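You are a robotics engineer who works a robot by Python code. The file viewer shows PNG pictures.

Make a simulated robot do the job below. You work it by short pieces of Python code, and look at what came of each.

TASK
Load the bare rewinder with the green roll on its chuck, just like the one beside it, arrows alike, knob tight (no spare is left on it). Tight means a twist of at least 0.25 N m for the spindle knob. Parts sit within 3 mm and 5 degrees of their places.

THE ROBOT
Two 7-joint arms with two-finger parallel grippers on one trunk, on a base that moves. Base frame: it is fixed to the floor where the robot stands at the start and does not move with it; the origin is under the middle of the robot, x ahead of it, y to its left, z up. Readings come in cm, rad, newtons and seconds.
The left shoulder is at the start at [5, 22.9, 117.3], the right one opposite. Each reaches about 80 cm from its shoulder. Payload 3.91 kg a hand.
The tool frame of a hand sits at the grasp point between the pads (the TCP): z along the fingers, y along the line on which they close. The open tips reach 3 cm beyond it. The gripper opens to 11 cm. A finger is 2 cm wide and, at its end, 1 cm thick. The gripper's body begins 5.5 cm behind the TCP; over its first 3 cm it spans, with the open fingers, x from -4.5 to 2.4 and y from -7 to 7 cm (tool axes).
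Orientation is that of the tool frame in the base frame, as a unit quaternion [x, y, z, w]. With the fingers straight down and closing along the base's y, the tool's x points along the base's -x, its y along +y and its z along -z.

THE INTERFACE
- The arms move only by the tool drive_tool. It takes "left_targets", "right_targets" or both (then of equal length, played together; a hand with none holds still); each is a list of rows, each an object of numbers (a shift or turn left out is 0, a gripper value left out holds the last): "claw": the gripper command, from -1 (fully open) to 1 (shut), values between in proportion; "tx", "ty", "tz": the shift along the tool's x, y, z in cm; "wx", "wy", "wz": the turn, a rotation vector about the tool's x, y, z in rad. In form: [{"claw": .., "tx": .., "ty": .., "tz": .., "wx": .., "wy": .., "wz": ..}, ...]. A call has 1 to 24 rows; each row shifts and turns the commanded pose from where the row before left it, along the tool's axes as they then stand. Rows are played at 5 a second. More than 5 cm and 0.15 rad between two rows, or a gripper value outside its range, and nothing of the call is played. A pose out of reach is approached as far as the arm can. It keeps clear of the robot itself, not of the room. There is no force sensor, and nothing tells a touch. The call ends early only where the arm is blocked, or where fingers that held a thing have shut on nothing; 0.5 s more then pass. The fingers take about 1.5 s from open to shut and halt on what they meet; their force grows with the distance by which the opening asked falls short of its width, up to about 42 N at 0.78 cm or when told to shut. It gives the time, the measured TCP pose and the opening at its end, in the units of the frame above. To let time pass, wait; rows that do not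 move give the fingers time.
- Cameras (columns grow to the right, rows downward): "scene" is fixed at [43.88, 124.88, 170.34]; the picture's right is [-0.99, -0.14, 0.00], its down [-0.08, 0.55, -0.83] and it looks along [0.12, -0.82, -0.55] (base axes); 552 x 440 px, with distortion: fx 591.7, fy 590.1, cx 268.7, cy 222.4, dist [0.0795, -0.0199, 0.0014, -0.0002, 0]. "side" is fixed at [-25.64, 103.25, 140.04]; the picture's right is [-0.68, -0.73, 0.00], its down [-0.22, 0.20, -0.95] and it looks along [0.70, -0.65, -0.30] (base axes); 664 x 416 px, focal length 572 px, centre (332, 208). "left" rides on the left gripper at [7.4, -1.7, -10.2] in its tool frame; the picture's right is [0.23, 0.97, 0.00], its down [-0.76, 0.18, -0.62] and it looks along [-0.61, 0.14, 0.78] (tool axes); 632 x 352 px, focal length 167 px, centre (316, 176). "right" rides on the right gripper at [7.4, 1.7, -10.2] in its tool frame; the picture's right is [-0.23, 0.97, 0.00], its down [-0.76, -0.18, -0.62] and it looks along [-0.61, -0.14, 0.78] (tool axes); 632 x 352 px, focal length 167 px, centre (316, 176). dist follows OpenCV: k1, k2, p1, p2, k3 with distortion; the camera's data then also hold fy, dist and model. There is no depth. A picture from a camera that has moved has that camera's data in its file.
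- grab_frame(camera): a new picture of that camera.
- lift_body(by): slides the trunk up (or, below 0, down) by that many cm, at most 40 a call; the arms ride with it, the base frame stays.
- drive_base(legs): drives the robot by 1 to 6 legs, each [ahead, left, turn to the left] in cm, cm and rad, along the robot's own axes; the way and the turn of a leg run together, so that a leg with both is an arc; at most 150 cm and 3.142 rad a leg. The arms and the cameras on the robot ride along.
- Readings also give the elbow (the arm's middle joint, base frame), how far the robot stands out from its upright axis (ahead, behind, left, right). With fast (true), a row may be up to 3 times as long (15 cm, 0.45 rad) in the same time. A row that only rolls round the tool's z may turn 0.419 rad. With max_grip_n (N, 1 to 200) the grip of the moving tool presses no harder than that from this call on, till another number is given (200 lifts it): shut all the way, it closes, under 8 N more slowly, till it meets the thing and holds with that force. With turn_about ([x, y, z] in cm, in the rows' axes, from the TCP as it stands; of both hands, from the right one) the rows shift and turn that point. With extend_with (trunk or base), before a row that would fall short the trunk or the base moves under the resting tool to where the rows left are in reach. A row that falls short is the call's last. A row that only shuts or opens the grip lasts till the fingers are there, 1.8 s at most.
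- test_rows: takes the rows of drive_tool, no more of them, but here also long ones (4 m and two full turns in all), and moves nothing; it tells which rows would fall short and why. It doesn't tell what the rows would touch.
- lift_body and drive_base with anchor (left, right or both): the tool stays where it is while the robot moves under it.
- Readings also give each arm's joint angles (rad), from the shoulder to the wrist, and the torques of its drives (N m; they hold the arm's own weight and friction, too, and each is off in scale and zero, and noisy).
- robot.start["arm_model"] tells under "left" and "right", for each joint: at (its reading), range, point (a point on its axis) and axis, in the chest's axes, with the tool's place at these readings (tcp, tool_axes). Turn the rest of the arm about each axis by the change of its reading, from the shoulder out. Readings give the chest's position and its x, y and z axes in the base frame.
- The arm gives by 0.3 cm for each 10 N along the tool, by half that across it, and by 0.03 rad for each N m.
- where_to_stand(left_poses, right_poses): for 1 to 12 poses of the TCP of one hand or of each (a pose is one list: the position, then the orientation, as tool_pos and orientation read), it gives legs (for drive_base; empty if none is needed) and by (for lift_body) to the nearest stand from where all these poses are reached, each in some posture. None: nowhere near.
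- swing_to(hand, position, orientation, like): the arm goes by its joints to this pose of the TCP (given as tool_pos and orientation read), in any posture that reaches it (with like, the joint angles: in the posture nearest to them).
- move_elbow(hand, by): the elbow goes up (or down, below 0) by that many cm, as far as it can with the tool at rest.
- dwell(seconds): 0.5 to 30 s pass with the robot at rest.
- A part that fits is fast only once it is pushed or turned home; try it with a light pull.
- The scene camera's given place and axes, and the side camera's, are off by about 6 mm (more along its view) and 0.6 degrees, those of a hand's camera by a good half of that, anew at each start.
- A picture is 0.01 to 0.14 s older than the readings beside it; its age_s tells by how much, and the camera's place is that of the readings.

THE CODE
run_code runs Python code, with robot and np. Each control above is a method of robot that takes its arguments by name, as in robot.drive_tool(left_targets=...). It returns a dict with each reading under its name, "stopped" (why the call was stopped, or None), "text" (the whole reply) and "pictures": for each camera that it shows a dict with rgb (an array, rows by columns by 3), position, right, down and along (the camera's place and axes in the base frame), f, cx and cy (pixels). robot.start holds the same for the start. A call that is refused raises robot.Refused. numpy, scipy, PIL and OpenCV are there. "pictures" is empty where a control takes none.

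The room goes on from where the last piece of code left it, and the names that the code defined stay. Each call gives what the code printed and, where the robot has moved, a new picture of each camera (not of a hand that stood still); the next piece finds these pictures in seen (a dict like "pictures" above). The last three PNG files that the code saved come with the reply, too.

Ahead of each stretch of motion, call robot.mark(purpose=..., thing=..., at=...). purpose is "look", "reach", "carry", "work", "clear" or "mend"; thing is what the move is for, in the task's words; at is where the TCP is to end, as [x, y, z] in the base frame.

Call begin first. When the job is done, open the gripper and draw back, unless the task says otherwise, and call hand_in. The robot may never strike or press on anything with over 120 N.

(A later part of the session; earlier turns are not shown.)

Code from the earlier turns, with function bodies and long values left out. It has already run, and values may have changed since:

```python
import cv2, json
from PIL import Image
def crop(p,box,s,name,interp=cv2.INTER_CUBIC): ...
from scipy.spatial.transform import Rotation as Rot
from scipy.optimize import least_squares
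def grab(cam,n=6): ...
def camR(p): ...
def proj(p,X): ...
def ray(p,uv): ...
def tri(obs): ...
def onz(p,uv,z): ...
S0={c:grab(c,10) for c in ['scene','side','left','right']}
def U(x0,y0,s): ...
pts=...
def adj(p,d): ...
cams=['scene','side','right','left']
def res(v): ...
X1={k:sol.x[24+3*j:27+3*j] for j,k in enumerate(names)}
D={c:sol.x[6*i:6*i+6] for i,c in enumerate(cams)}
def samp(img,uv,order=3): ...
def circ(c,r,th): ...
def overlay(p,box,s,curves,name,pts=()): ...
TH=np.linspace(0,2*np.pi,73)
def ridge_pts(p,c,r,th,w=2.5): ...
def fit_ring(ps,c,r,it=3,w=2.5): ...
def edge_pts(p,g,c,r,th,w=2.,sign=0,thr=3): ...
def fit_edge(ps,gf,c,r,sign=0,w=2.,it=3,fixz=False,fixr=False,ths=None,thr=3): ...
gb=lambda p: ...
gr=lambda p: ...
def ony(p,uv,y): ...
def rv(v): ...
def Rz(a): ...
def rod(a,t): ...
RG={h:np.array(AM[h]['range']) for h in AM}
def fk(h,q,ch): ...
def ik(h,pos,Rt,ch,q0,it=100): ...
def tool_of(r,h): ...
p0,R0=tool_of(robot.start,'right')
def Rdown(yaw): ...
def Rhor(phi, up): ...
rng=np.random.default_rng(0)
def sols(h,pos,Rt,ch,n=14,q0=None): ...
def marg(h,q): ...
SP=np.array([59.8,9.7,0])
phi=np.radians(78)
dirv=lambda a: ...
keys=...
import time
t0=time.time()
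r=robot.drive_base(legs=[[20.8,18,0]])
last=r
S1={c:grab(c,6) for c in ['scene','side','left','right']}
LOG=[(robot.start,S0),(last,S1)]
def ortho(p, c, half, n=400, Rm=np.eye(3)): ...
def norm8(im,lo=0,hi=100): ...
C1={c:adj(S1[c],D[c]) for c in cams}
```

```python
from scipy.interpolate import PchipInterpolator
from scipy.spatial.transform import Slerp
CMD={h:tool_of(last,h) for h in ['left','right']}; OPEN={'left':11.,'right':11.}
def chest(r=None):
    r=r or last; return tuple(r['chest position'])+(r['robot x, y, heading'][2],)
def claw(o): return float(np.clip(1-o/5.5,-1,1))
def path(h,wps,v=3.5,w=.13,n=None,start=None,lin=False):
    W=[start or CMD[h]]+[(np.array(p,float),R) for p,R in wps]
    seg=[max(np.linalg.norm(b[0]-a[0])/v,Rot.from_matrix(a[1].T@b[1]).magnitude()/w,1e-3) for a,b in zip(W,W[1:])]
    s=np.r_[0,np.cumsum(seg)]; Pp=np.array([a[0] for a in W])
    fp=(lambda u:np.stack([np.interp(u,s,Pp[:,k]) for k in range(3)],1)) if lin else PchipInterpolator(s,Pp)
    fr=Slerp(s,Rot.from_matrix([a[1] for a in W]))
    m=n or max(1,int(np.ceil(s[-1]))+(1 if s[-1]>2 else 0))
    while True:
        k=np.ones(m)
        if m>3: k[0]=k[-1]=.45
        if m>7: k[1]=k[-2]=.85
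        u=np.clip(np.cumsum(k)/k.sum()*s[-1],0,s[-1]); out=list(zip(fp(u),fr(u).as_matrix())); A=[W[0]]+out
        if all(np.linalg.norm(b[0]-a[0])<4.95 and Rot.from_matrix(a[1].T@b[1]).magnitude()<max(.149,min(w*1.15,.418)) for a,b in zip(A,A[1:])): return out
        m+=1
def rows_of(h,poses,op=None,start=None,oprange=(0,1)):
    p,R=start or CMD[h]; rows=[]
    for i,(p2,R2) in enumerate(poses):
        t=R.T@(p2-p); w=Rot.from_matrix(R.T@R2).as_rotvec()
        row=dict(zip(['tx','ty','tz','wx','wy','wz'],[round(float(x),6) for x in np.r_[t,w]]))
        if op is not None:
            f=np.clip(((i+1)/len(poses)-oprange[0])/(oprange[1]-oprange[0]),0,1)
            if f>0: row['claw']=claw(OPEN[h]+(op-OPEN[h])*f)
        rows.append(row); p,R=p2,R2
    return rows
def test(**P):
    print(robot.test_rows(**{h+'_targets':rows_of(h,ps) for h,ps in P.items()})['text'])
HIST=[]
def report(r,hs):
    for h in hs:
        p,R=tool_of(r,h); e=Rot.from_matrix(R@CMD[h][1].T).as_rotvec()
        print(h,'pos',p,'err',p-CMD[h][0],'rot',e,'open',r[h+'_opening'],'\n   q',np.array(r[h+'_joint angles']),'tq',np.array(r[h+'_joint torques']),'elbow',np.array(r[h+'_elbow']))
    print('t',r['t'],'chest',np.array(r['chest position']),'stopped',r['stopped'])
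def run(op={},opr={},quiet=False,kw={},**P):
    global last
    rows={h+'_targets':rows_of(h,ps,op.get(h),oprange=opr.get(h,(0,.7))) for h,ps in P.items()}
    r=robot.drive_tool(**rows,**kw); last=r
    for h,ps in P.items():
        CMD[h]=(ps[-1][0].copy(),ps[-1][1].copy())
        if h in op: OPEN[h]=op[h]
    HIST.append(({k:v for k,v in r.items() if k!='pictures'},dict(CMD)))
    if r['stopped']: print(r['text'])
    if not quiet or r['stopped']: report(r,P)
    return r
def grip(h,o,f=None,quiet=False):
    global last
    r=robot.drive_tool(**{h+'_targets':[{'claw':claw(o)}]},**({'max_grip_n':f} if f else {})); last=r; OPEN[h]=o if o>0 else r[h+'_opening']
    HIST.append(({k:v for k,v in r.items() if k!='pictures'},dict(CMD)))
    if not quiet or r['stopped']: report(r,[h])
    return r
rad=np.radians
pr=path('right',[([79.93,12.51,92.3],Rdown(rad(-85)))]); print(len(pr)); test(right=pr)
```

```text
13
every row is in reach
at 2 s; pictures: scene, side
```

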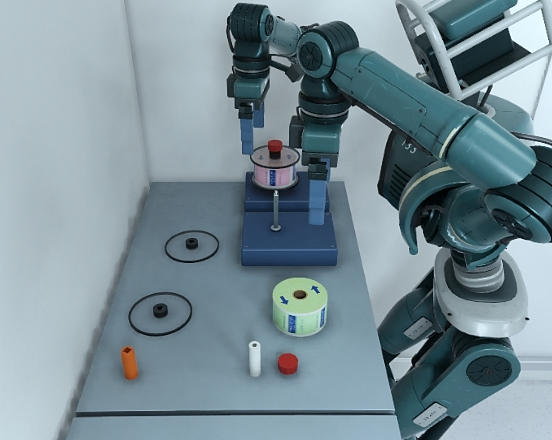

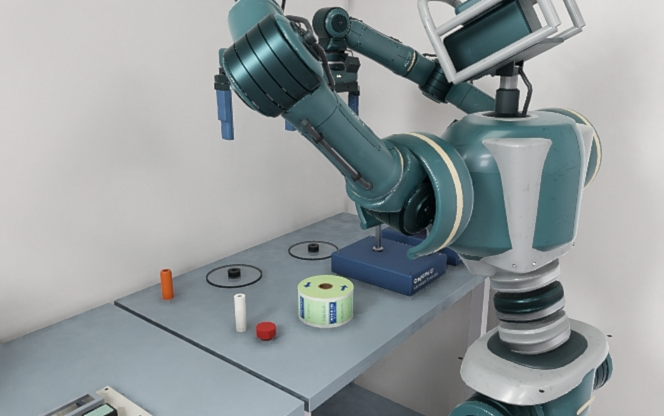

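```python
robot.mark(purpose="reach",thing="lower flange",at=[79.93,12.51,89.0])
r=run(right=pr[:8],op={'right':5.5},opr={'right':(0,1)})
def snap(cs=('scene','side','left','right'),n=3):
    S={c:grab(c,n) for c in cs}; LOG.append((last,S,dict(CMD))); return S
S2=snap()
```

```text
right pos [ 73.75  15.86 103.69] err [ 0.17  -0.012  0.043] rot [-0.003 -0.001  0.002] open 5.5 
   q [ 1.766  0.19  -1.705  1.23   1.782 -1.548  1.953] tq [18.17  0.66  8.03 -3.15  0.01 -0.08 -0.04] elbow [ 56.35  -8.46 123.15]
t 4.6 chest [ 21.11  18.51 117.3 ] stopped None
at 5 s; pictures: scene, right, side
```

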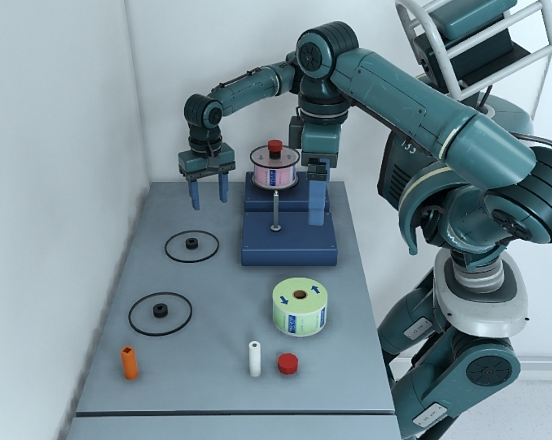

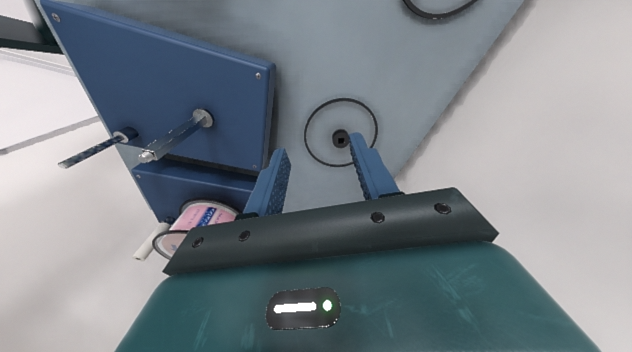

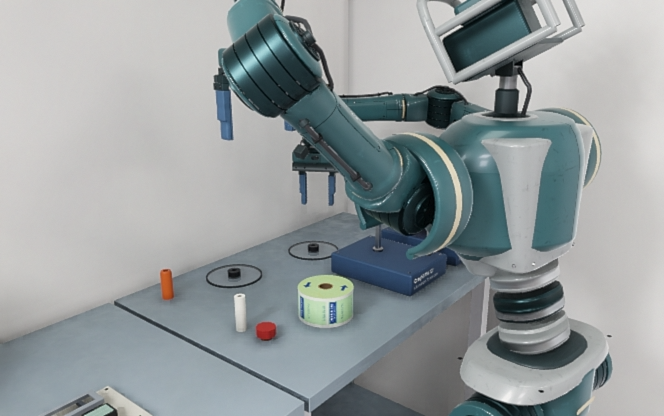

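```python
crop(S2['right'],(50,95,230,180),8,'a.png',cv2.INTER_LANCZOS4)
p=adj(S2['right'],D['right'])
Image.fromarray(np.vstack([np.hstack([norm8(ortho(q,X,2),0,hi) for X,hi in [(X1['hubA'],45),(X1['collar'],100),([59.8,9.7,100.2],100)]]) for q in [p,C1['right']]])).save('b.png')
print(fit_ring([p],[79.93,12.51,85.65],6.35,w=3))
```

```text
(array([132.992, -48.002, -73.053,  42.763]), np.float64(0.0947334182539446), 64)
at 5 s; pictures: a.png, b.png
```

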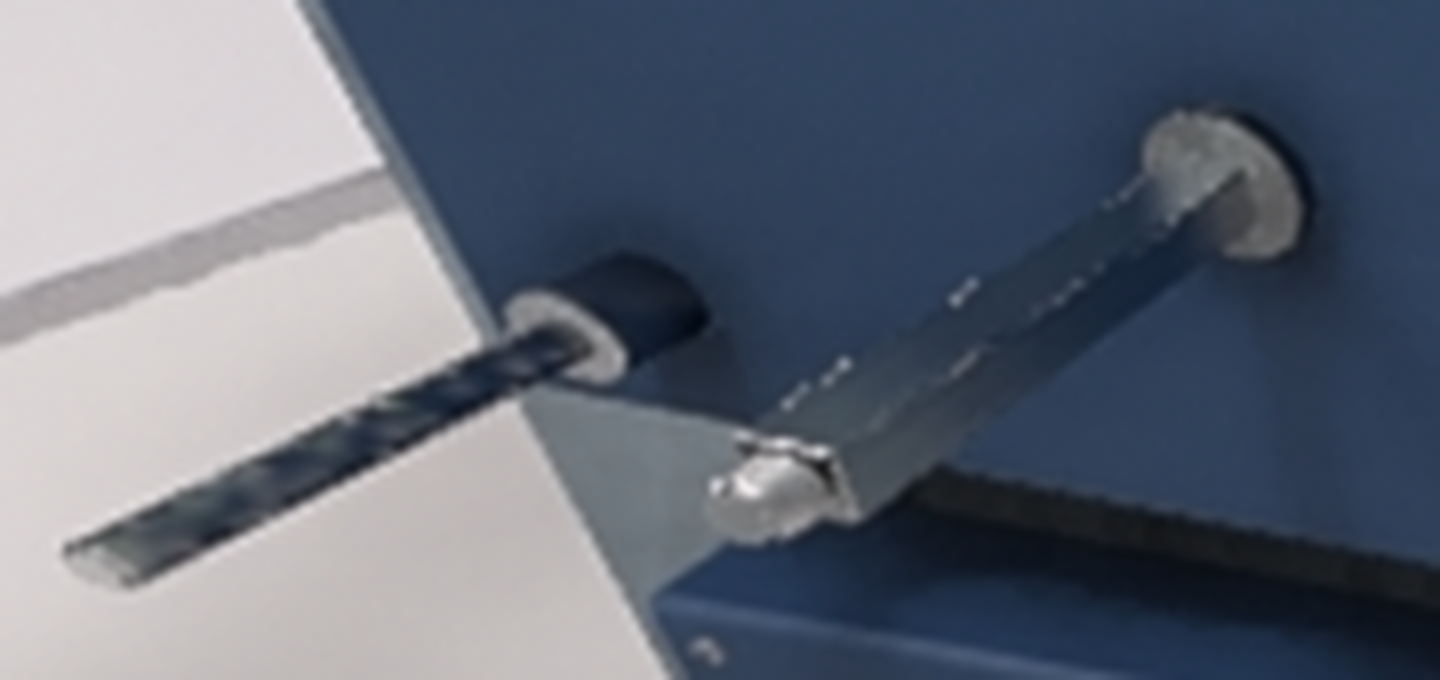

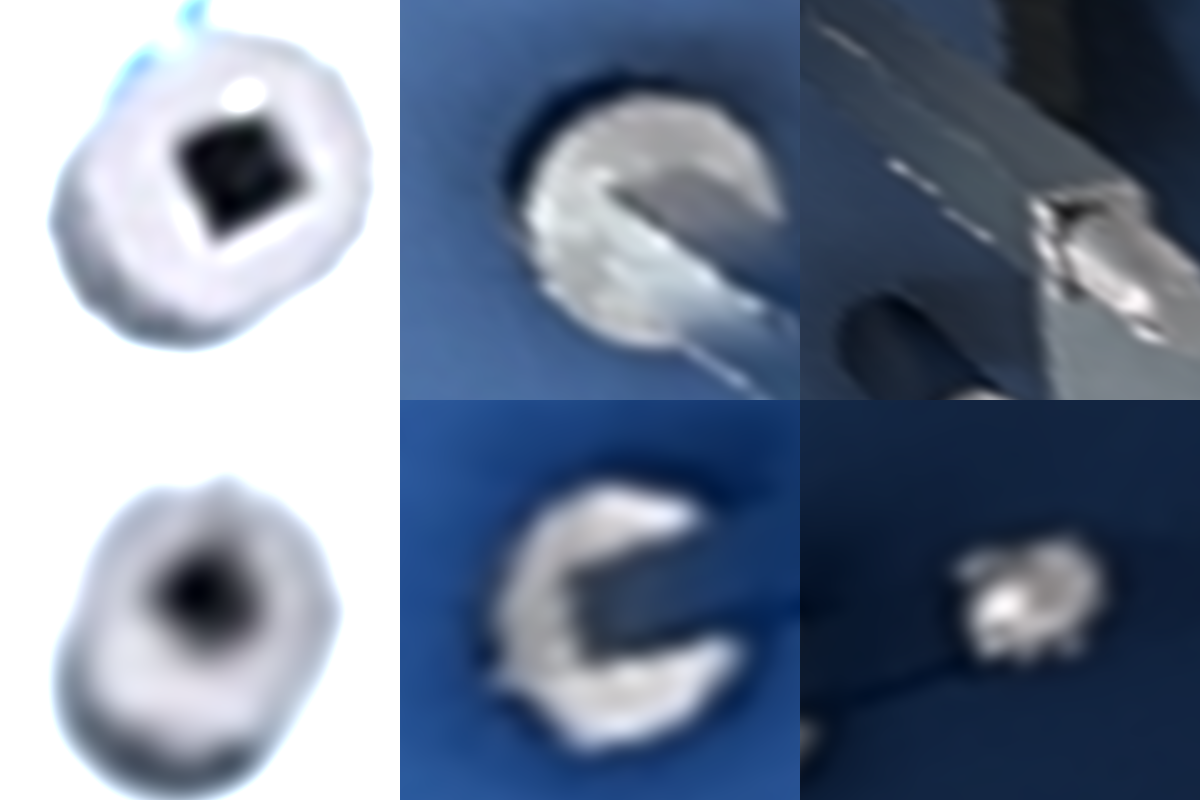

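```python
r=run(right=path('right',[([79.93,12.51,91.8],Rdown(rad(-85)))]),op={'right':5.0})
S3=snap()
crop(S3['right'],(200,40,440,210),6,'a.png',cv2.INTER_LANCZOS4)
crop(S3['scene'],(150,180,240,275),8,'b.png',cv2.INTER_LANCZOS4)
crop(S3['side'],(270,190,360,270),8,'c.png',cv2.INTER_LANCZOS4)
```

```text
right pos [79.73 12.54 91.86] err [-0.2   0.03  0.06] rot [-0.     0.003 -0.001] open 5.17 
   q [ 1.55   0.115 -1.801  0.888  1.705 -1.379  2.239] tq [19.94  1.1   6.57 -1.89 -0.14 -0.03 -0.06] elbow [ 56.97  -6.56 116.36]
t 6.3 chest [ 21.12  18.51 117.35] stopped None
at 6 s; pictures: scene, right, side, a.png, b.png, c.png
```

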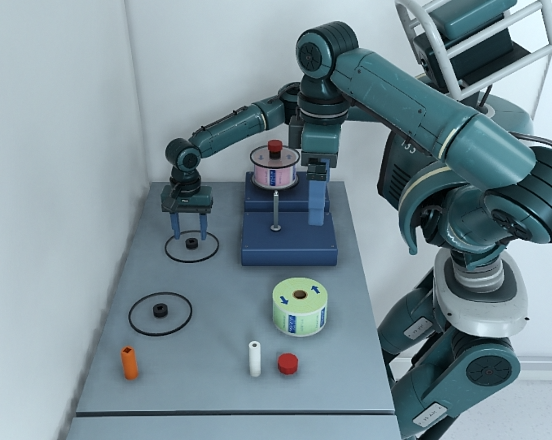

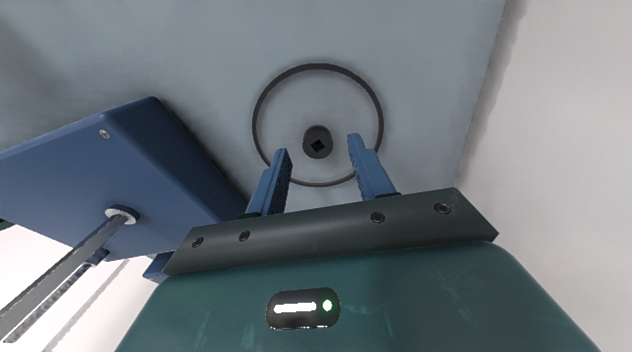

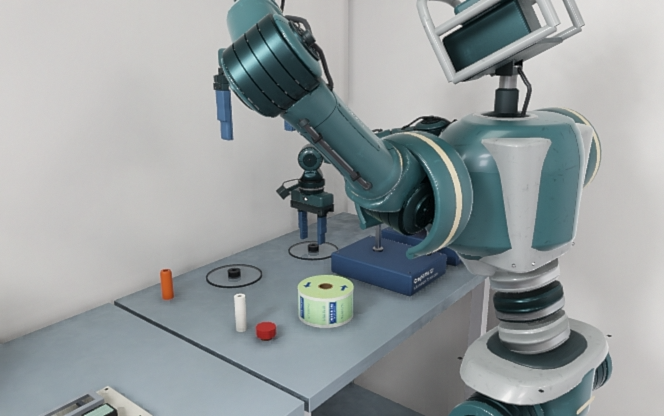

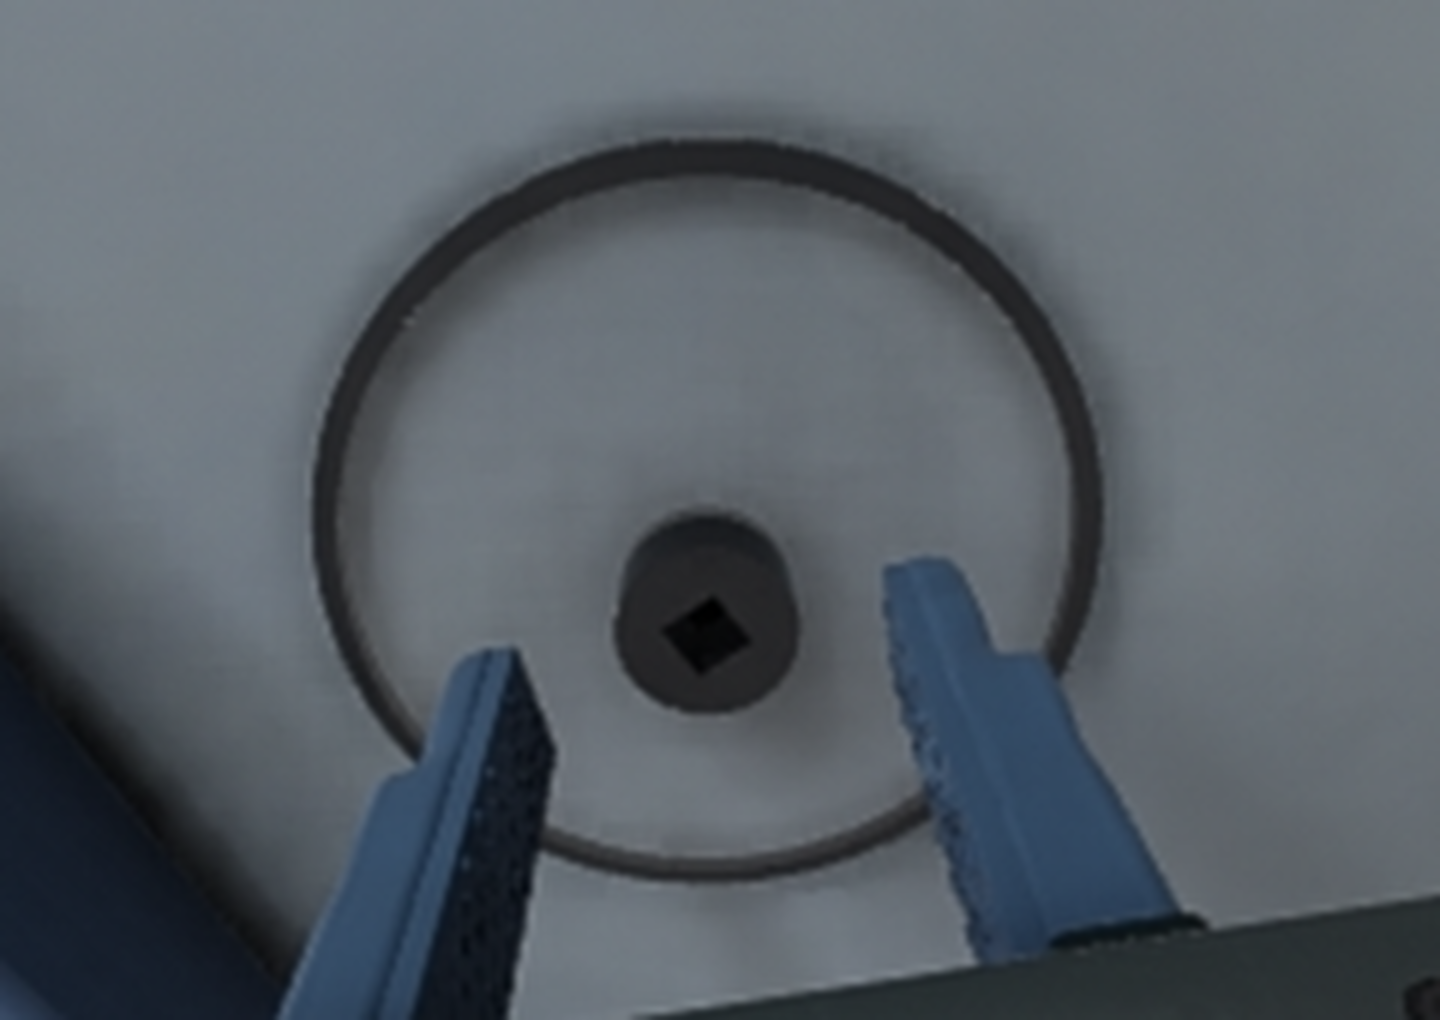

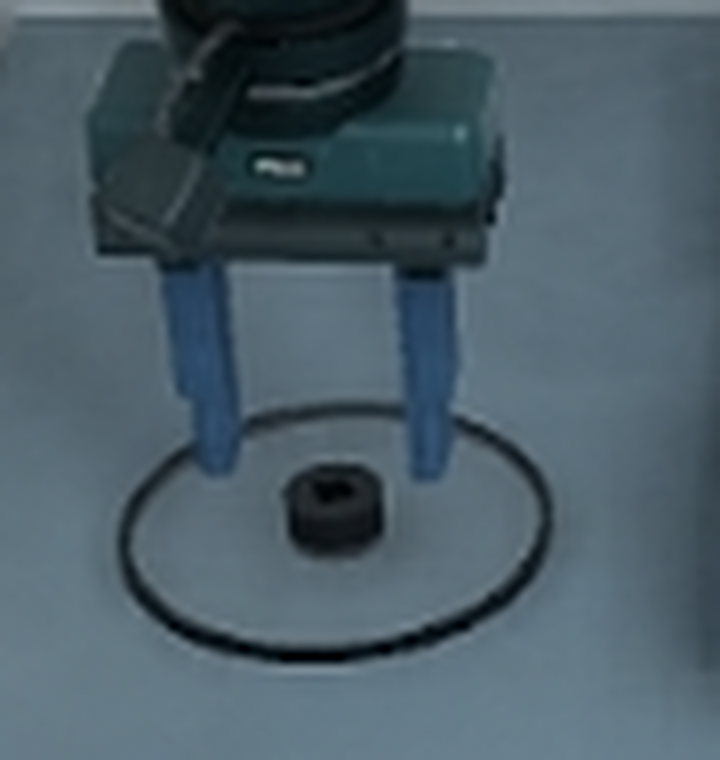

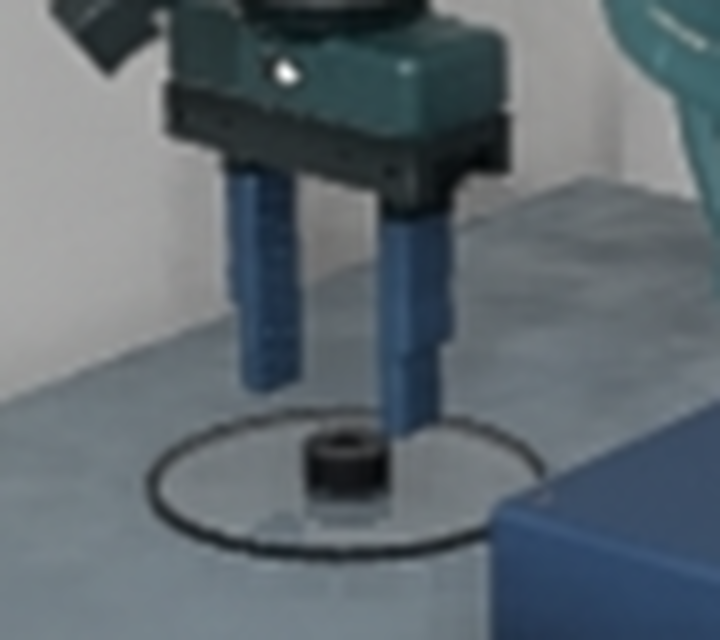

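```python
NOM={}
for h in ['left','right']:
    ts=[];Rs=[]
    for L in LOG:
        p,R=tool_of(L[0],h); ts.append(R.T@(L[1][h]['position']-p)); Rs.append(camR(L[1][h])@R)
    print(h,np.array(ts)); NOM[h]=(np.array([7.4,1.7 if h=='right' else -1.7,-10.2]),Rot.from_matrix(Rs).mean().as_matrix()); print(NOM[h][1])
HE={h:np.zeros(6) for h in NOM}
def handcam(img,h,pose,he=None,dp=np.zeros(6)):
    he=HE[h] if he is None else he
    p=pose[0]+dp[:3]; R=rv(dp[3:])@pose[1]; q=dict(img)
    q['position']=p+R@(NOM[h][0]+he[:3]); q['right'],q['down'],q['along']=NOM[h][1]@rv(he[3:]).T@R.T; return q
def best_pose(L,h):
    p,R=tool_of(L[0],h)
    if h not in L[1]: return p,R
    c=L[1][h]; R2=camR(c).T@NOM[h][1]; Rm=Rot.from_matrix([R,R2]).mean().as_matrix(); p2=c['position']-Rm@NOM[h][0]
    return (p+p2)/2,Rm
for L in LOG:
    for h in NOM:
        p,R=best_pose(L,h); f=fk(h,L[0][h+'_joint angles'],chest(L[0])); print(h,p,f[0]-p,Rot.from_matrix(f[1]@R.T).as_rotvec(),(L[2][h][0]-p) if len(L)>2 else '')
def view(i,c):
    L=LOG[i]
    return adj(L[1][c],D[c]) if c in('scene','side') else handcam(L[1][c],c,best_pose(L,c),dp=DP.get((i%len(LOG),c),np.zeros(6)))
DP={}
W={k:X1[k].copy() for k in X1}; W['ringA']=np.array([79.93,12.51,85.65]); W['ringB']=np.array([80.27,36.72,85.7]); W['ringM']=np.array([62.99,-11.33,99.05]); W['m2']=W['m1']+W['s2']-W['s1']
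W['pincol']=np.array([50.18,3.16,92.4])
ims=[overlay(view(i,c),(0,0,632,260),2,[circ(W[k],6.35,TH) for k in ['ringA','ringB','ringM']],'a.png',list(W.values())) for i,c in [(1,'right'),(2,'right'),(3,'right')]]
Image.fromarray(np.vstack(ims)).save('a.png')
crop(S3['right'],(0,190,170,352),7,'b.png',cv2.INTER_LANCZOS4)
```

```text
left [[  7.508  -1.526 -10.322]
 [  7.507  -1.78  -10.24 ]
 [  7.448  -1.659 -10.14 ]
 [  7.448  -1.649 -10.14 ]]
[[ 0.226  0.974  0.001]
 [-0.761  0.177 -0.624]
 [-0.608  0.141  0.781]]
right [[  7.4     1.6   -10.2  ]
 [  7.557   1.655 -10.28 ]
 [  7.452   1.693 -10.402]
 [  7.423   1.667 -10.164]]
[[-0.227  0.974  0.   ]
 [-0.761 -0.178 -0.624]
 [-0.607 -0.142  0.782]]
left [ 26.603  32.061 127.779] [-0.124  0.06  -0.024] [-0.001 -0.002  0.002] 
right [ 41.47    3.365 122.951] [-0.033  0.008 -0.094] [-0.001 -0.001 -0.   ] 
left [ 47.919  50.386 127.892] [ 0.016  0.011 -0.168] [-0.001 -0.002 -0.001] 
right [ 62.719  21.559 122.948] [-0.101 -0.021 -0.101] [-0.001  0.     0.002] 
left [ 47.847  50.391 127.781] [ 0.099 -0.023 -0.017] [-0.003 -0.002  0.   ] [0.123 0.039 0.089]
right [ 73.731  15.876 103.793] [-0.1    0.002 -0.13 ] [-0.     0.001 -0.   ] [-0.151 -0.004 -0.146]
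left [ 47.866  50.396 127.77 ] [ 0.051 -0.046  0.021] [-0.001 -0.002 -0.001] [0.104 0.034 0.1  ]
right [79.718 12.551 91.841] [ 0.008 -0.025 -0.088] [0.001 0.    0.   ] [ 0.212 -0.041 -0.041]
at 6 s; pictures: a.png, b.png
```

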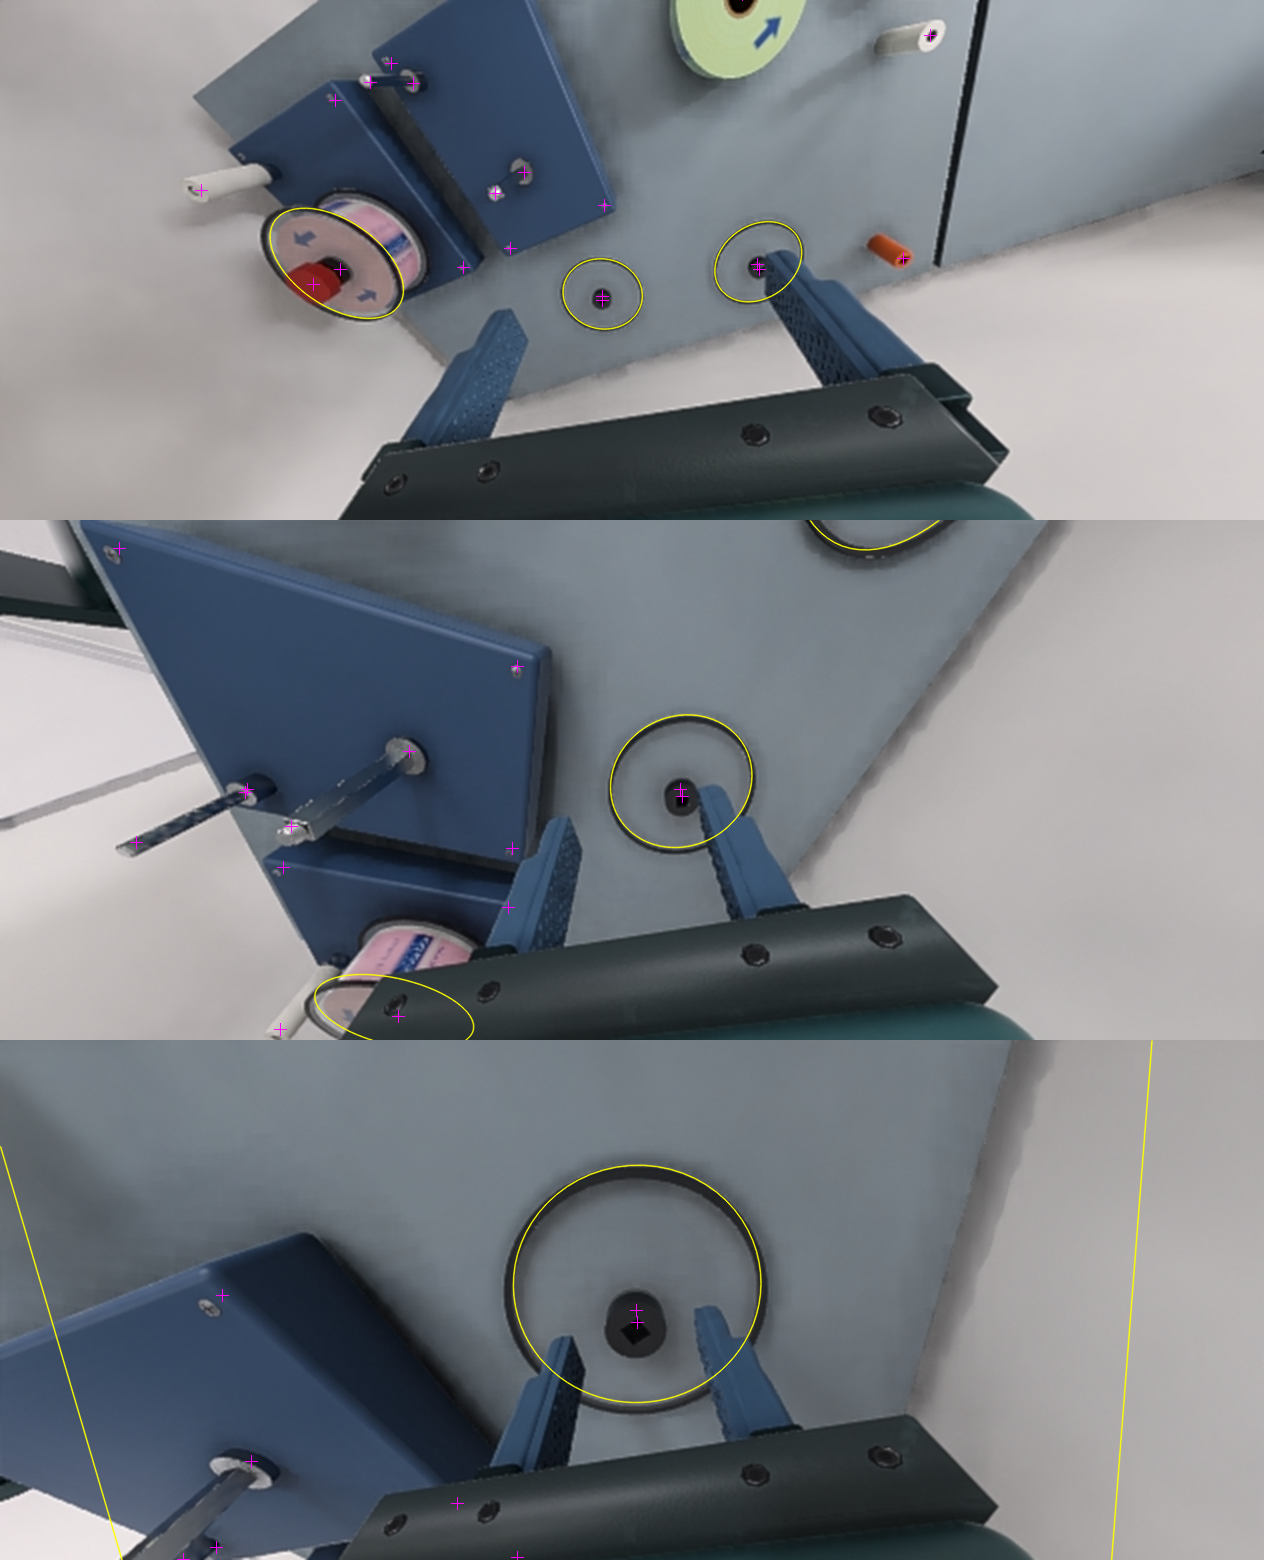

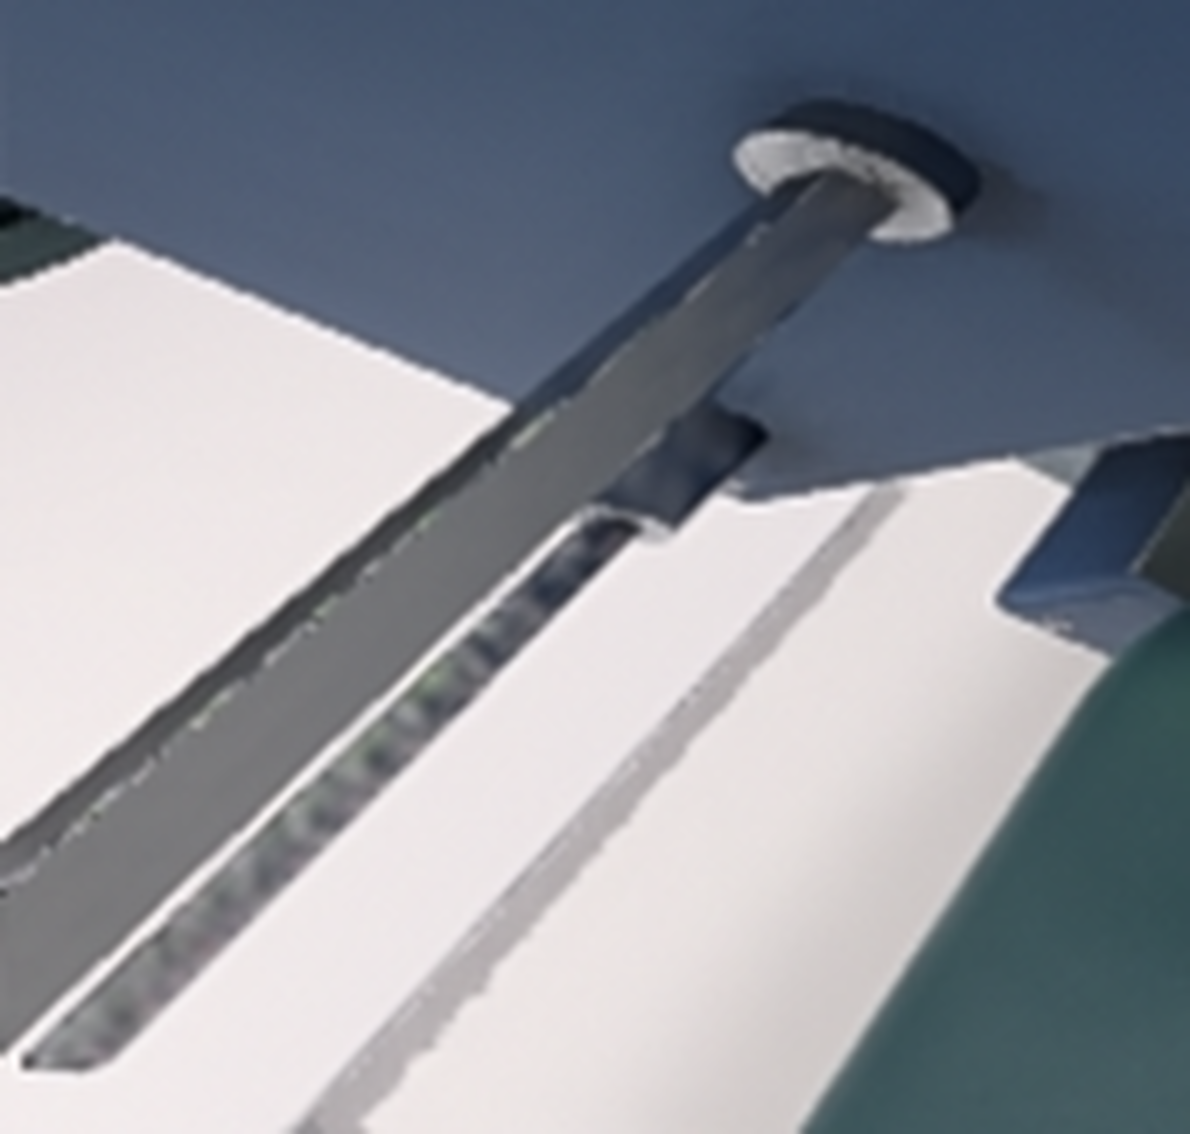

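```python
OBS=[]  # (view, cam, name, uv, sigma)
for k,o in pts.items():
    for c,uv in o.items(): OBS.append((0,c,k,uv,.6 if k in('sp_top','pin_top','mroller','mknob','knob') else .3))
def addobs(i,c,f,d,s=.3):
    for k,uv in d.items(): OBS.append((i,c,k,f(*uv),max(s,.7) if k in('sp_top','pin_top') else s))
addobs(1,'right',U(170,20,8),dict(s3=(184,84),pin_top=(100,163),pincol=(279,164),collar=(727,526),sp_top=(615,617),s2=(1057,662),s4=(673,831),m2=(487,911),hubA=(1047,1045)))
addobs(1,'right',U(0,0,2),dict(roller=(932,35),chuck=(904,260),m1=(331,98)),.6)
addobs(1,'left',U(45,15,8),dict(m1=(65,65),s3=(359,93),s1=(892,143),pin_top=(117,204),pincol=(425,209),collar=(866,640),sp_top=(580,725),m2=(564,808),s4=(781,824),s2=(1175,856)))
addobs(2,'right',U(50,95,8),dict(collar=(1223,185),pincol=(566,337),pin_top=(97,568),m1=(706,652),sp_top=(740,515)))
addobs(2,'right',U(0,-260,2),dict(s1=(111,553),s2=(517,671),s4=(511,852)),.6)
addobs(3,'right',U(0,190,7),dict(collar=(845,184),pin_top=(62,1063)))
addobs(3,'right',U(0,-520,2),dict(s2=(209,1307)),.6); addobs(3,'right',U(200,40,6),dict(hubA=(707,635)))
TOBS=[]  # (view, cam, hand, tool point, uv, sigma)
f=U(200,40,6); o=5.17/2
TOBS+=[(3,'right','right',[1,-o,3],f(513,646),.7),(3,'right','right',[1,o,3],f(883,564),.7),(3,'right','right',[-1,-o,3],f(557,750),.7)]
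f=U(150,50,4); o=5.5
TOBS+=[(0,'right','right',[1,o,3],f(932,309),.7),(0,'right','right',[-1,o,3],f(930,390),.7),(0,'right','right',[1,-o,3],f(422,415),.7)]
o=5.17/2+.45; f=U(150,180,8); g=U(270,190,8)
TOBS+=[(3,'scene','right',[1,o,3],f(214,477),.4),(3,'scene','right',[1,-o,3],f(429,482),.4),(3,'side','right',[1,o,3],g(255,391),.4),(3,'side','right',[1,-o,3],g(396,437),.4)]
def ridge_pts(p,c,r,th,w=2.5,X=None,X2=None):
    g=p['avg'].mean(2); uv=proj(p,circ(c,r,th) if X is None else X); t=proj(p,circ(c,r,th+1e-3) if X2 is None else X2)-uv; t/=np.linalg.norm(t,axis=1)[:,None]; n=np.c_[t[:,1],-t[:,0]]
    o=np.linspace(-w,w,121); pr=samp(g,uv[:,None]+o[None,:,None]*n[:,None]); ok=np.zeros(len(th),bool); off=np.zeros(len(th))
    H,Wd=g.shape
    for j,a in enumerate(pr):
        i=a.argmin()
        if i<8 or i>112 or not(w<uv[j,0]<Wd-w and w<uv[j,1]<H-w): continue
        l,rr=a[0],a[-1]
        if min(l,rr)-a[i]<15 or abs(l-rr)>.5*(max(l,rr)-a[i]): continue
        i0=i
        while a[i0]<(l+a[i])/2: i0-=1
        i1=i
        while a[i1]<(rr+a[i])/2: i1+=1
        ok[j]=True; off[j]=(o[i0]+o[i1])/2
    return (uv+off[:,None]*n)[ok],n[ok],th[ok]
ROBS=[]; RR=6.35
def BA():
    global RR
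    hv=sorted({(o[0],o[1]) for o in OBS+ROBS if o[1] in NOM}|{(o[0],o[2]) for o in TOBS}); BP={k:best_pose(LOG[k[0]],k[1]) for k in hv}
    nm=sorted({o[2] for o in OBS+ROBS})
    def unpack(v):
        d={'scene':v[0:6],'side':v[6:12]}; he={'left':v[12:18],'right':v[18:24]}; dp={k:v[24+6*j:30+6*j] for j,k in enumerate(hv)}; b=24+6*len(hv)
        return d,he,dp,{k:v[b+3*j:b+3*j+3] for j,k in enumerate(nm)},v[-1]
    def res(v,show=False):
        d,he,dp,w,rr=unpack(v); r=[[(rr-6.35)/.05]]
        for c in d: r+=[d[c][:3]/.6,d[c][3:]/.008]
        for c in he: r+=[he[c][:3]/.3,he[c][3:]/.005]
        for c in dp: r+=[dp[c][:3]/.06,dp[c][3:]/.0012]
        for k in w: r+=[(w[k]-W[k])/20]
        F={c:adj(S0[c],d[c]) for c in d}; Hc={k:handcam(S0[k[1]],k[1],BP[k],he[k[1]],dp[k]) for k in hv}
        cam=lambda i,c:F[c] if c in F else Hc[(i,c)]
        for i,c,k,uv,s in OBS:
            r.append((proj(cam(i,c),w[k])-uv)/s)
            if show and np.abs(r[-1]).max()>2: print(i,c,k,r[-1]*s)
        for i,c,h,x,uv,s in TOBS:
            P_,R_=BP[(i,h)]; e=dp[(i,h)]; r.append((proj(cam(i,c),P_+e[:3]+rv(e[3:])@R_@np.array(x,float))-uv)/s)
            if show and np.abs(r[-1]).max()>1.5: print(i,c,h,x,r[-1]*s)
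        for i,c,k,q,n,th in ROBS: r.append(((proj(cam(i,c),circ(w[k],rr,th))-q)*n).sum(1)/.6)
        return np.concatenate(r)
    v0=np.concatenate([D['scene'],D['side'],HE['left'],HE['right']]+[DP.get(k,np.zeros(6)) for k in hv]+[W[k] for k in nm]+[[RR]])
    s=least_squares(res,v0,loss='soft_l1',f_scale=2,x_scale='jac',max_nfev=15); res(s.x,True)
    d,he,dp,w,RR=unpack(s.x); D.update(d); HE.update(he); DP.update(dp); W.update(w)
    print('cost',s.cost,len(s.fun),d,he,'RR',RR)
t0=time.time(); BA()
def addring(i,c,k,w):
    q,n,th=ridge_pts(view(i,c),W[k],RR,TH[:-1],w); ROBS.append((i,c,k,q,n,th)); return len(th)
print([addring(i,c,k,w) for i,c,k,w in [(0,'scene','ringA',3),(0,'scene','ringB',3),(0,'side','ringA',3),(0,'side','ringB',3),(0,'scene','ringM',3),(0,'side','ringM',3),(0,'right','ringA',3),(1,'right','ringA',3),(1,'right','ringB',3),(1,'left','ringA',2.5),(1,'left','ringB',2.5),(2,'right','ringA',4),(3,'right','ringA',6)]])
BA(); print(time.time()-t0)
for k in W: print(k,W[k])
```

```text
3 right right [1, -2.585, 3] [ 1.103 -0.55 ]
3 right right [1, 2.585, 3] [-1.215  0.376]
3 scene right [1, 3.035, 3] [ 0.9   -0.173]
3 side right [1, -3.035, 3] [-0.779 -0.299]
cost 37.78596816128497 309 {'scene': array([ 0.818, -0.354, -0.703, -0.001, -0.003, -0.002]), 'side': array([ 0.314, -0.27 , -0.243, -0.   , -0.009, -0.001])} {'left': array([ 0.174, -0.064, -0.122,  0.003, -0.002,  0.   ]), 'right': array([-0.044, -0.177,  0.313, -0.   , -0.003,  0.002])} RR 6.35
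[55, 29, 55, 46, 64, 51, 72, 72, 57, 51, 59, 53, 36]
0 right sp_top [0.047 1.208]
3 right right [1, -2.585, 3] [ 1.195 -0.526]
3 right right [1, 2.585, 3] [-1.268  0.4  ]
3 scene right [1, 3.035, 3] [ 0.782 -0.206]
3 scene right [1, -3.035, 3] [-0.649 -0.161]
3 side right [1, -3.035, 3] [-0.959 -0.325]
cost 66.41985391024383 1018 {'scene': array([ 0.701, -0.405, -0.289,  0.001, -0.004, -0.002]), 'side': array([ 0.177, -0.245, -0.053,  0.001, -0.009, -0.001])} {'left': array([ 0.243, -0.071, -0.048,  0.003, -0.003,  0.001]), 'right': array([-0.062, -0.185,  0.264, -0.001, -0.001,  0.002])} RR 6.29318494101633
4.795076847076416
mknob [ 62.611 -11.108 103.388]
sp_top [ 59.701   9.495 101.379]
collar [59.725  9.533 91.462]
pin_top [50.07   3.017 99.393]
mroller [ 52.971 -17.522  99.769]
roll [51.599 33.597 92.133]
roller [58.23  49.386 92.922]
knob [52.315 47.807 88.237]
chuck [80.642 52.903 92.176]
hubA [79.712 12.333 87.496]
hubB [80.233 36.34  87.515]
s1 [46.064 14.449 90.949]
s2 [65.458 17.243 90.923]
s3 [48.033  0.957 90.902]
s4 [67.492  3.794 90.934]
m1 [49.113 -6.34  90.928]
ringA [79.724 12.332 86.104]
ringB [80.221 36.405 86.096]
ringM [ 62.759 -11.283  99.522]
m2 [68.445 -3.556 90.888]
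pincol [50.075  3.053 92.69 ]
at 6 s; pictures: none, as the robot has not moved
```

```python
def fit_square(p,c,a,yaw,g=None,Rm=np.eye(3),w=.22):
    g=p['avg'].mean(2) if g is None else g; v=np.array([0,0,a,yaw],float); c=np.asarray(c,float)
    for it in range(4):
        E=[];K=[]
        for k in range(4):
            an=v[3]+k*np.pi/2; n=np.array([np.cos(an),np.sin(an)]); t=np.array([-n[1],n[0]]); o=np.linspace(-w,w,89)
            for s in np.linspace(-.33,.33,11)*v[2]:
                P2=v[:2]+n*v[2]/2+t*s+o[:,None]*n; pr=samp(g,proj(p,c+P2@Rm[:,:2].T)); d=np.gradient(pr); d=np.clip(d-.5*d.max(),0,None)
                if d.sum()>0: E.append((P2*d[:,None]).sum(0)/d.sum()); K.append(k)
        E=np.array(E);K=np.array(K)
        s=least_squares(lambda v:(E[:,0]-v[0])*np.cos(v[3]+K*np.pi/2)+(E[:,1]-v[1])*np.sin(v[3]+K*np.pi/2)-v[2]/2,v,loss='soft_l1',f_scale=.015); v=s.x
    return c+Rm[:,:2]@v[:2],round(v[2],3),round(np.degrees(v[3]),2),round(np.std(s.fun),4)
for i,c in [(2,'right'),(3,'right'),(0,'scene')]: print('A',fit_square(view(i,c),W['hubA'],1.08,rad(31)))
print('B',fit_square(view(0,'scene'),W['hubB'],1.08,rad(31)),'chuck',fit_square(view(0,'scene'),W['chuck'],1.08,rad(-19)))
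p=view(3,'right')
print('hub far edge',fit_edge([p],gr,W['hubA'],1.4,1,w=3,fixz=True,ths=[np.linspace(rad(170),rad(340),30)]))
for nme,ths in [('far',np.linspace(rad(175),rad(345),40)),('near',np.linspace(rad(0),rad(165),40))]:
  for r_,sg in [(6.5,1),(6.1,-1)]:
    q,n,th=edge_pts(p,gr(p),W['ringA']+[0,0,.15],r_,ths,3,sg); print(nme,r_,np.median([np.linalg.norm((onz(p,u,86.25)-W['ringA'])[:2]) for u in q]))
# spindle: lateral profiles
import matplotlib; matplotlib.use('Agg')
```

```text
A (array([79.695, 12.296, 87.496]), np.float64(1.01), np.float64(27.67), np.float64(0.0172))
A (array([79.701, 12.301, 87.496]), np.float64(1.031), np.float64(28.6), np.float64(0.0061))
A (array([79.731, 12.312, 87.496]), np.float64(1.079), np.float64(32.11), np.float64(0.032))
B (array([80.209, 36.357, 87.515]), np.float64(1.047), np.float64(32.38), np.float64(0.0691)) chuck (array([80.67 , 52.902, 92.176]), np.float64(1.057), np.float64(-19.32), np.float64(0.0237))
hub far edge (array([79.711, 12.311, 87.496,  1.487]), 0.104, 30)
far 6.5 6.5260151229249725
far 6.1 5.848395403921574
near 6.5 6.477770533979034
near 6.1 6.073677434717444
Traceback (most recent call last):
  File "code18", line 22, in <module>
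    import matplotlib; matplotlib.use('Agg')
    ^^^^^^^^^^^^^^^^^
ModuleNotFoundError: No module named 'matplotlib'
at 6 s; pictures: none, as the robot has not moved
```

```python
def elev(p,c,z0,z1,half=1.5,s=100):
    d=(p['position']-c)*[1,1,0]; az=np.arctan2(d[1],d[0]); t=dirv(az+np.pi/2)
    a=np.arange(-half,half,1/s)+.5/s; z=np.arange(z1,z0,-1/s)-.5/s
    Xg=np.array([c[0],c[1],0])+a[None,:,None]*t+z[:,None,None]*np.array([0,0,1.]); uv=proj(p,Xg)
    return np.stack([samp(p['avg'][...,k],uv) for k in range(3)],-1),np.degrees(az),a,z
ims=[]
for i,c in [(2,'right'),(3,'right'),(1,'left'),(0,'side'),(0,'scene')]:
    im,az,a,z=elev(view(i,c),W['collar'],90.5,102.5); ims.append(norm8(im)); 
    pr_=im[(z>96)&(z<98.5)].mean((0,2)); d=np.gradient(pr_)
    from scipy.signal import find_peaks
    k,_=find_peaks(np.abs(d),height=.12*np.abs(d).max()); print(i,c,az,list(zip(np.round(a[k],3).tolist(),np.round(d[k],1).tolist())))
Image.fromarray(np.hstack(ims)).save('a.png')
```

```text
2 right 50.86526770068437 [(-0.735, -1.100000023841858), (-0.565, -0.30000001192092896), (-0.225, -0.5), (-0.105, 2.0), (0.015, -1.0), (0.565, 1.600000023841858), (0.685, -0.8999999761581421)]
3 right 26.51734641497559 [(-1.255, -15.899999618530273), (-0.765, 15.800000190734863), (-0.665, -16.399999618530273), (0.285, -7.199999809265137), (0.515, 21.600000381469727)]
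1 left 116.40472115380801 [(-0.635, 0.6000000238418579), (-0.355, -0.20000000298023224), (-0.105, -0.30000001192092896), (0.115, 0.6000000238418579), (0.365, -1.600000023841858), (0.605, 0.5)]
0 side 132.34547378312217 [(-0.575, -0.800000011920929), (-0.135, 0.20000000298023224), (0.275, -0.30000001192092896), (0.625, 1.2000000476837158)]
0 scene 97.50592438349547 [(-0.465, 2.299999952316284), (-0.155, -0.699999988079071), (0.155, 0.30000001192092896), (0.505, -1.600000023841858)]
at 6 s; pictures: a.png
```

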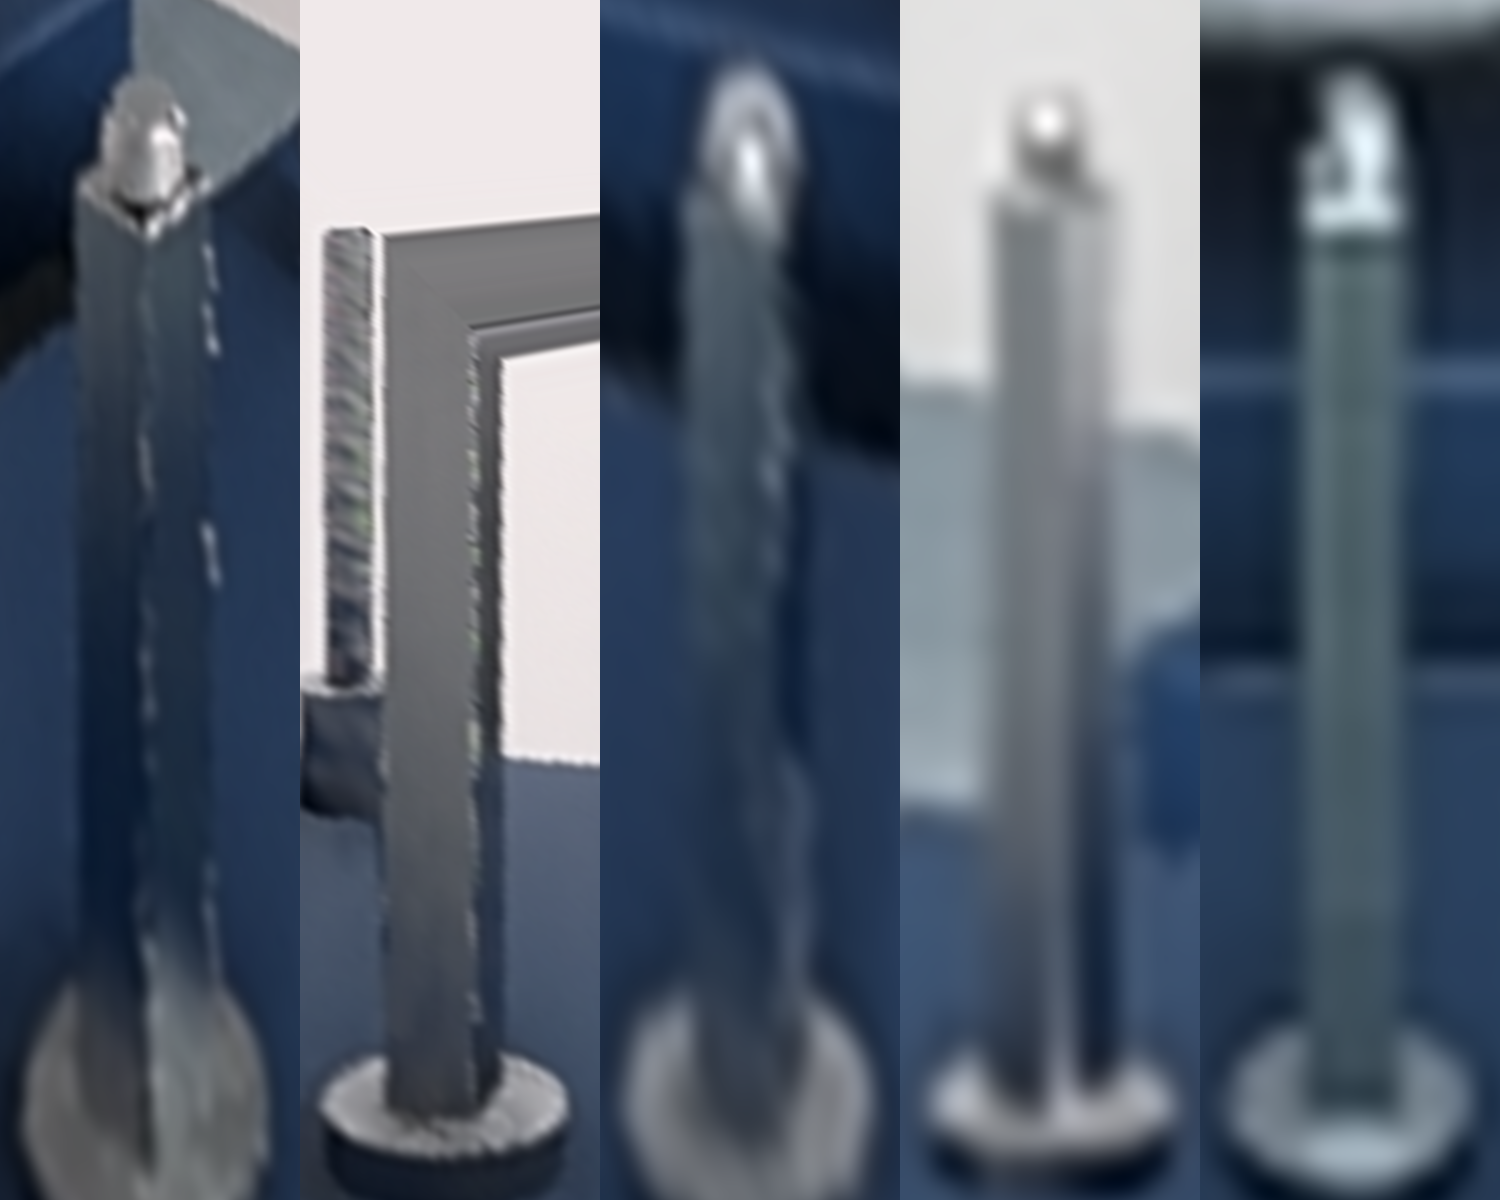

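```python
r=run(right=path('right',[([79.82,12.29,89.45],Rdown(rad(-85)))],v=1.0),op={'right':4.2})
r=grip('right',0,20)
S4=snap()
crop(S4['right'],(200,40,440,210),6,'a.png',cv2.INTER_LANCZOS4)
```

```text
right pos [79.58 12.25 89.38] err [-0.24 -0.04 -0.07] rot [ 0.001  0.001 -0.001] open 4.16 
   q [ 1.508  0.113 -1.808  0.874  1.681 -1.344  2.234] tq [19.57 -0.2   6.79 -2.04 -0.07 -0.01 -0.08] elbow [ 56.98  -6.15 115.16]
t 7.5 chest [ 21.12  18.51 117.35] stopped None
right pos [79.57 12.28 89.4 ] err [-0.25 -0.01 -0.05] rot [ 0.001  0.001 -0.001] open 2.9 
   q [ 1.508  0.113 -1.806  0.876  1.679 -1.344  2.236] tq [20.11  0.37  6.54 -1.92 -0.03 -0.09 -0.07] elbow [ 56.98  -6.15 115.16]
t 8.7 chest [ 21.12  18.5  117.35] stopped None
at 9 s; pictures: scene, right, side, a.png
```

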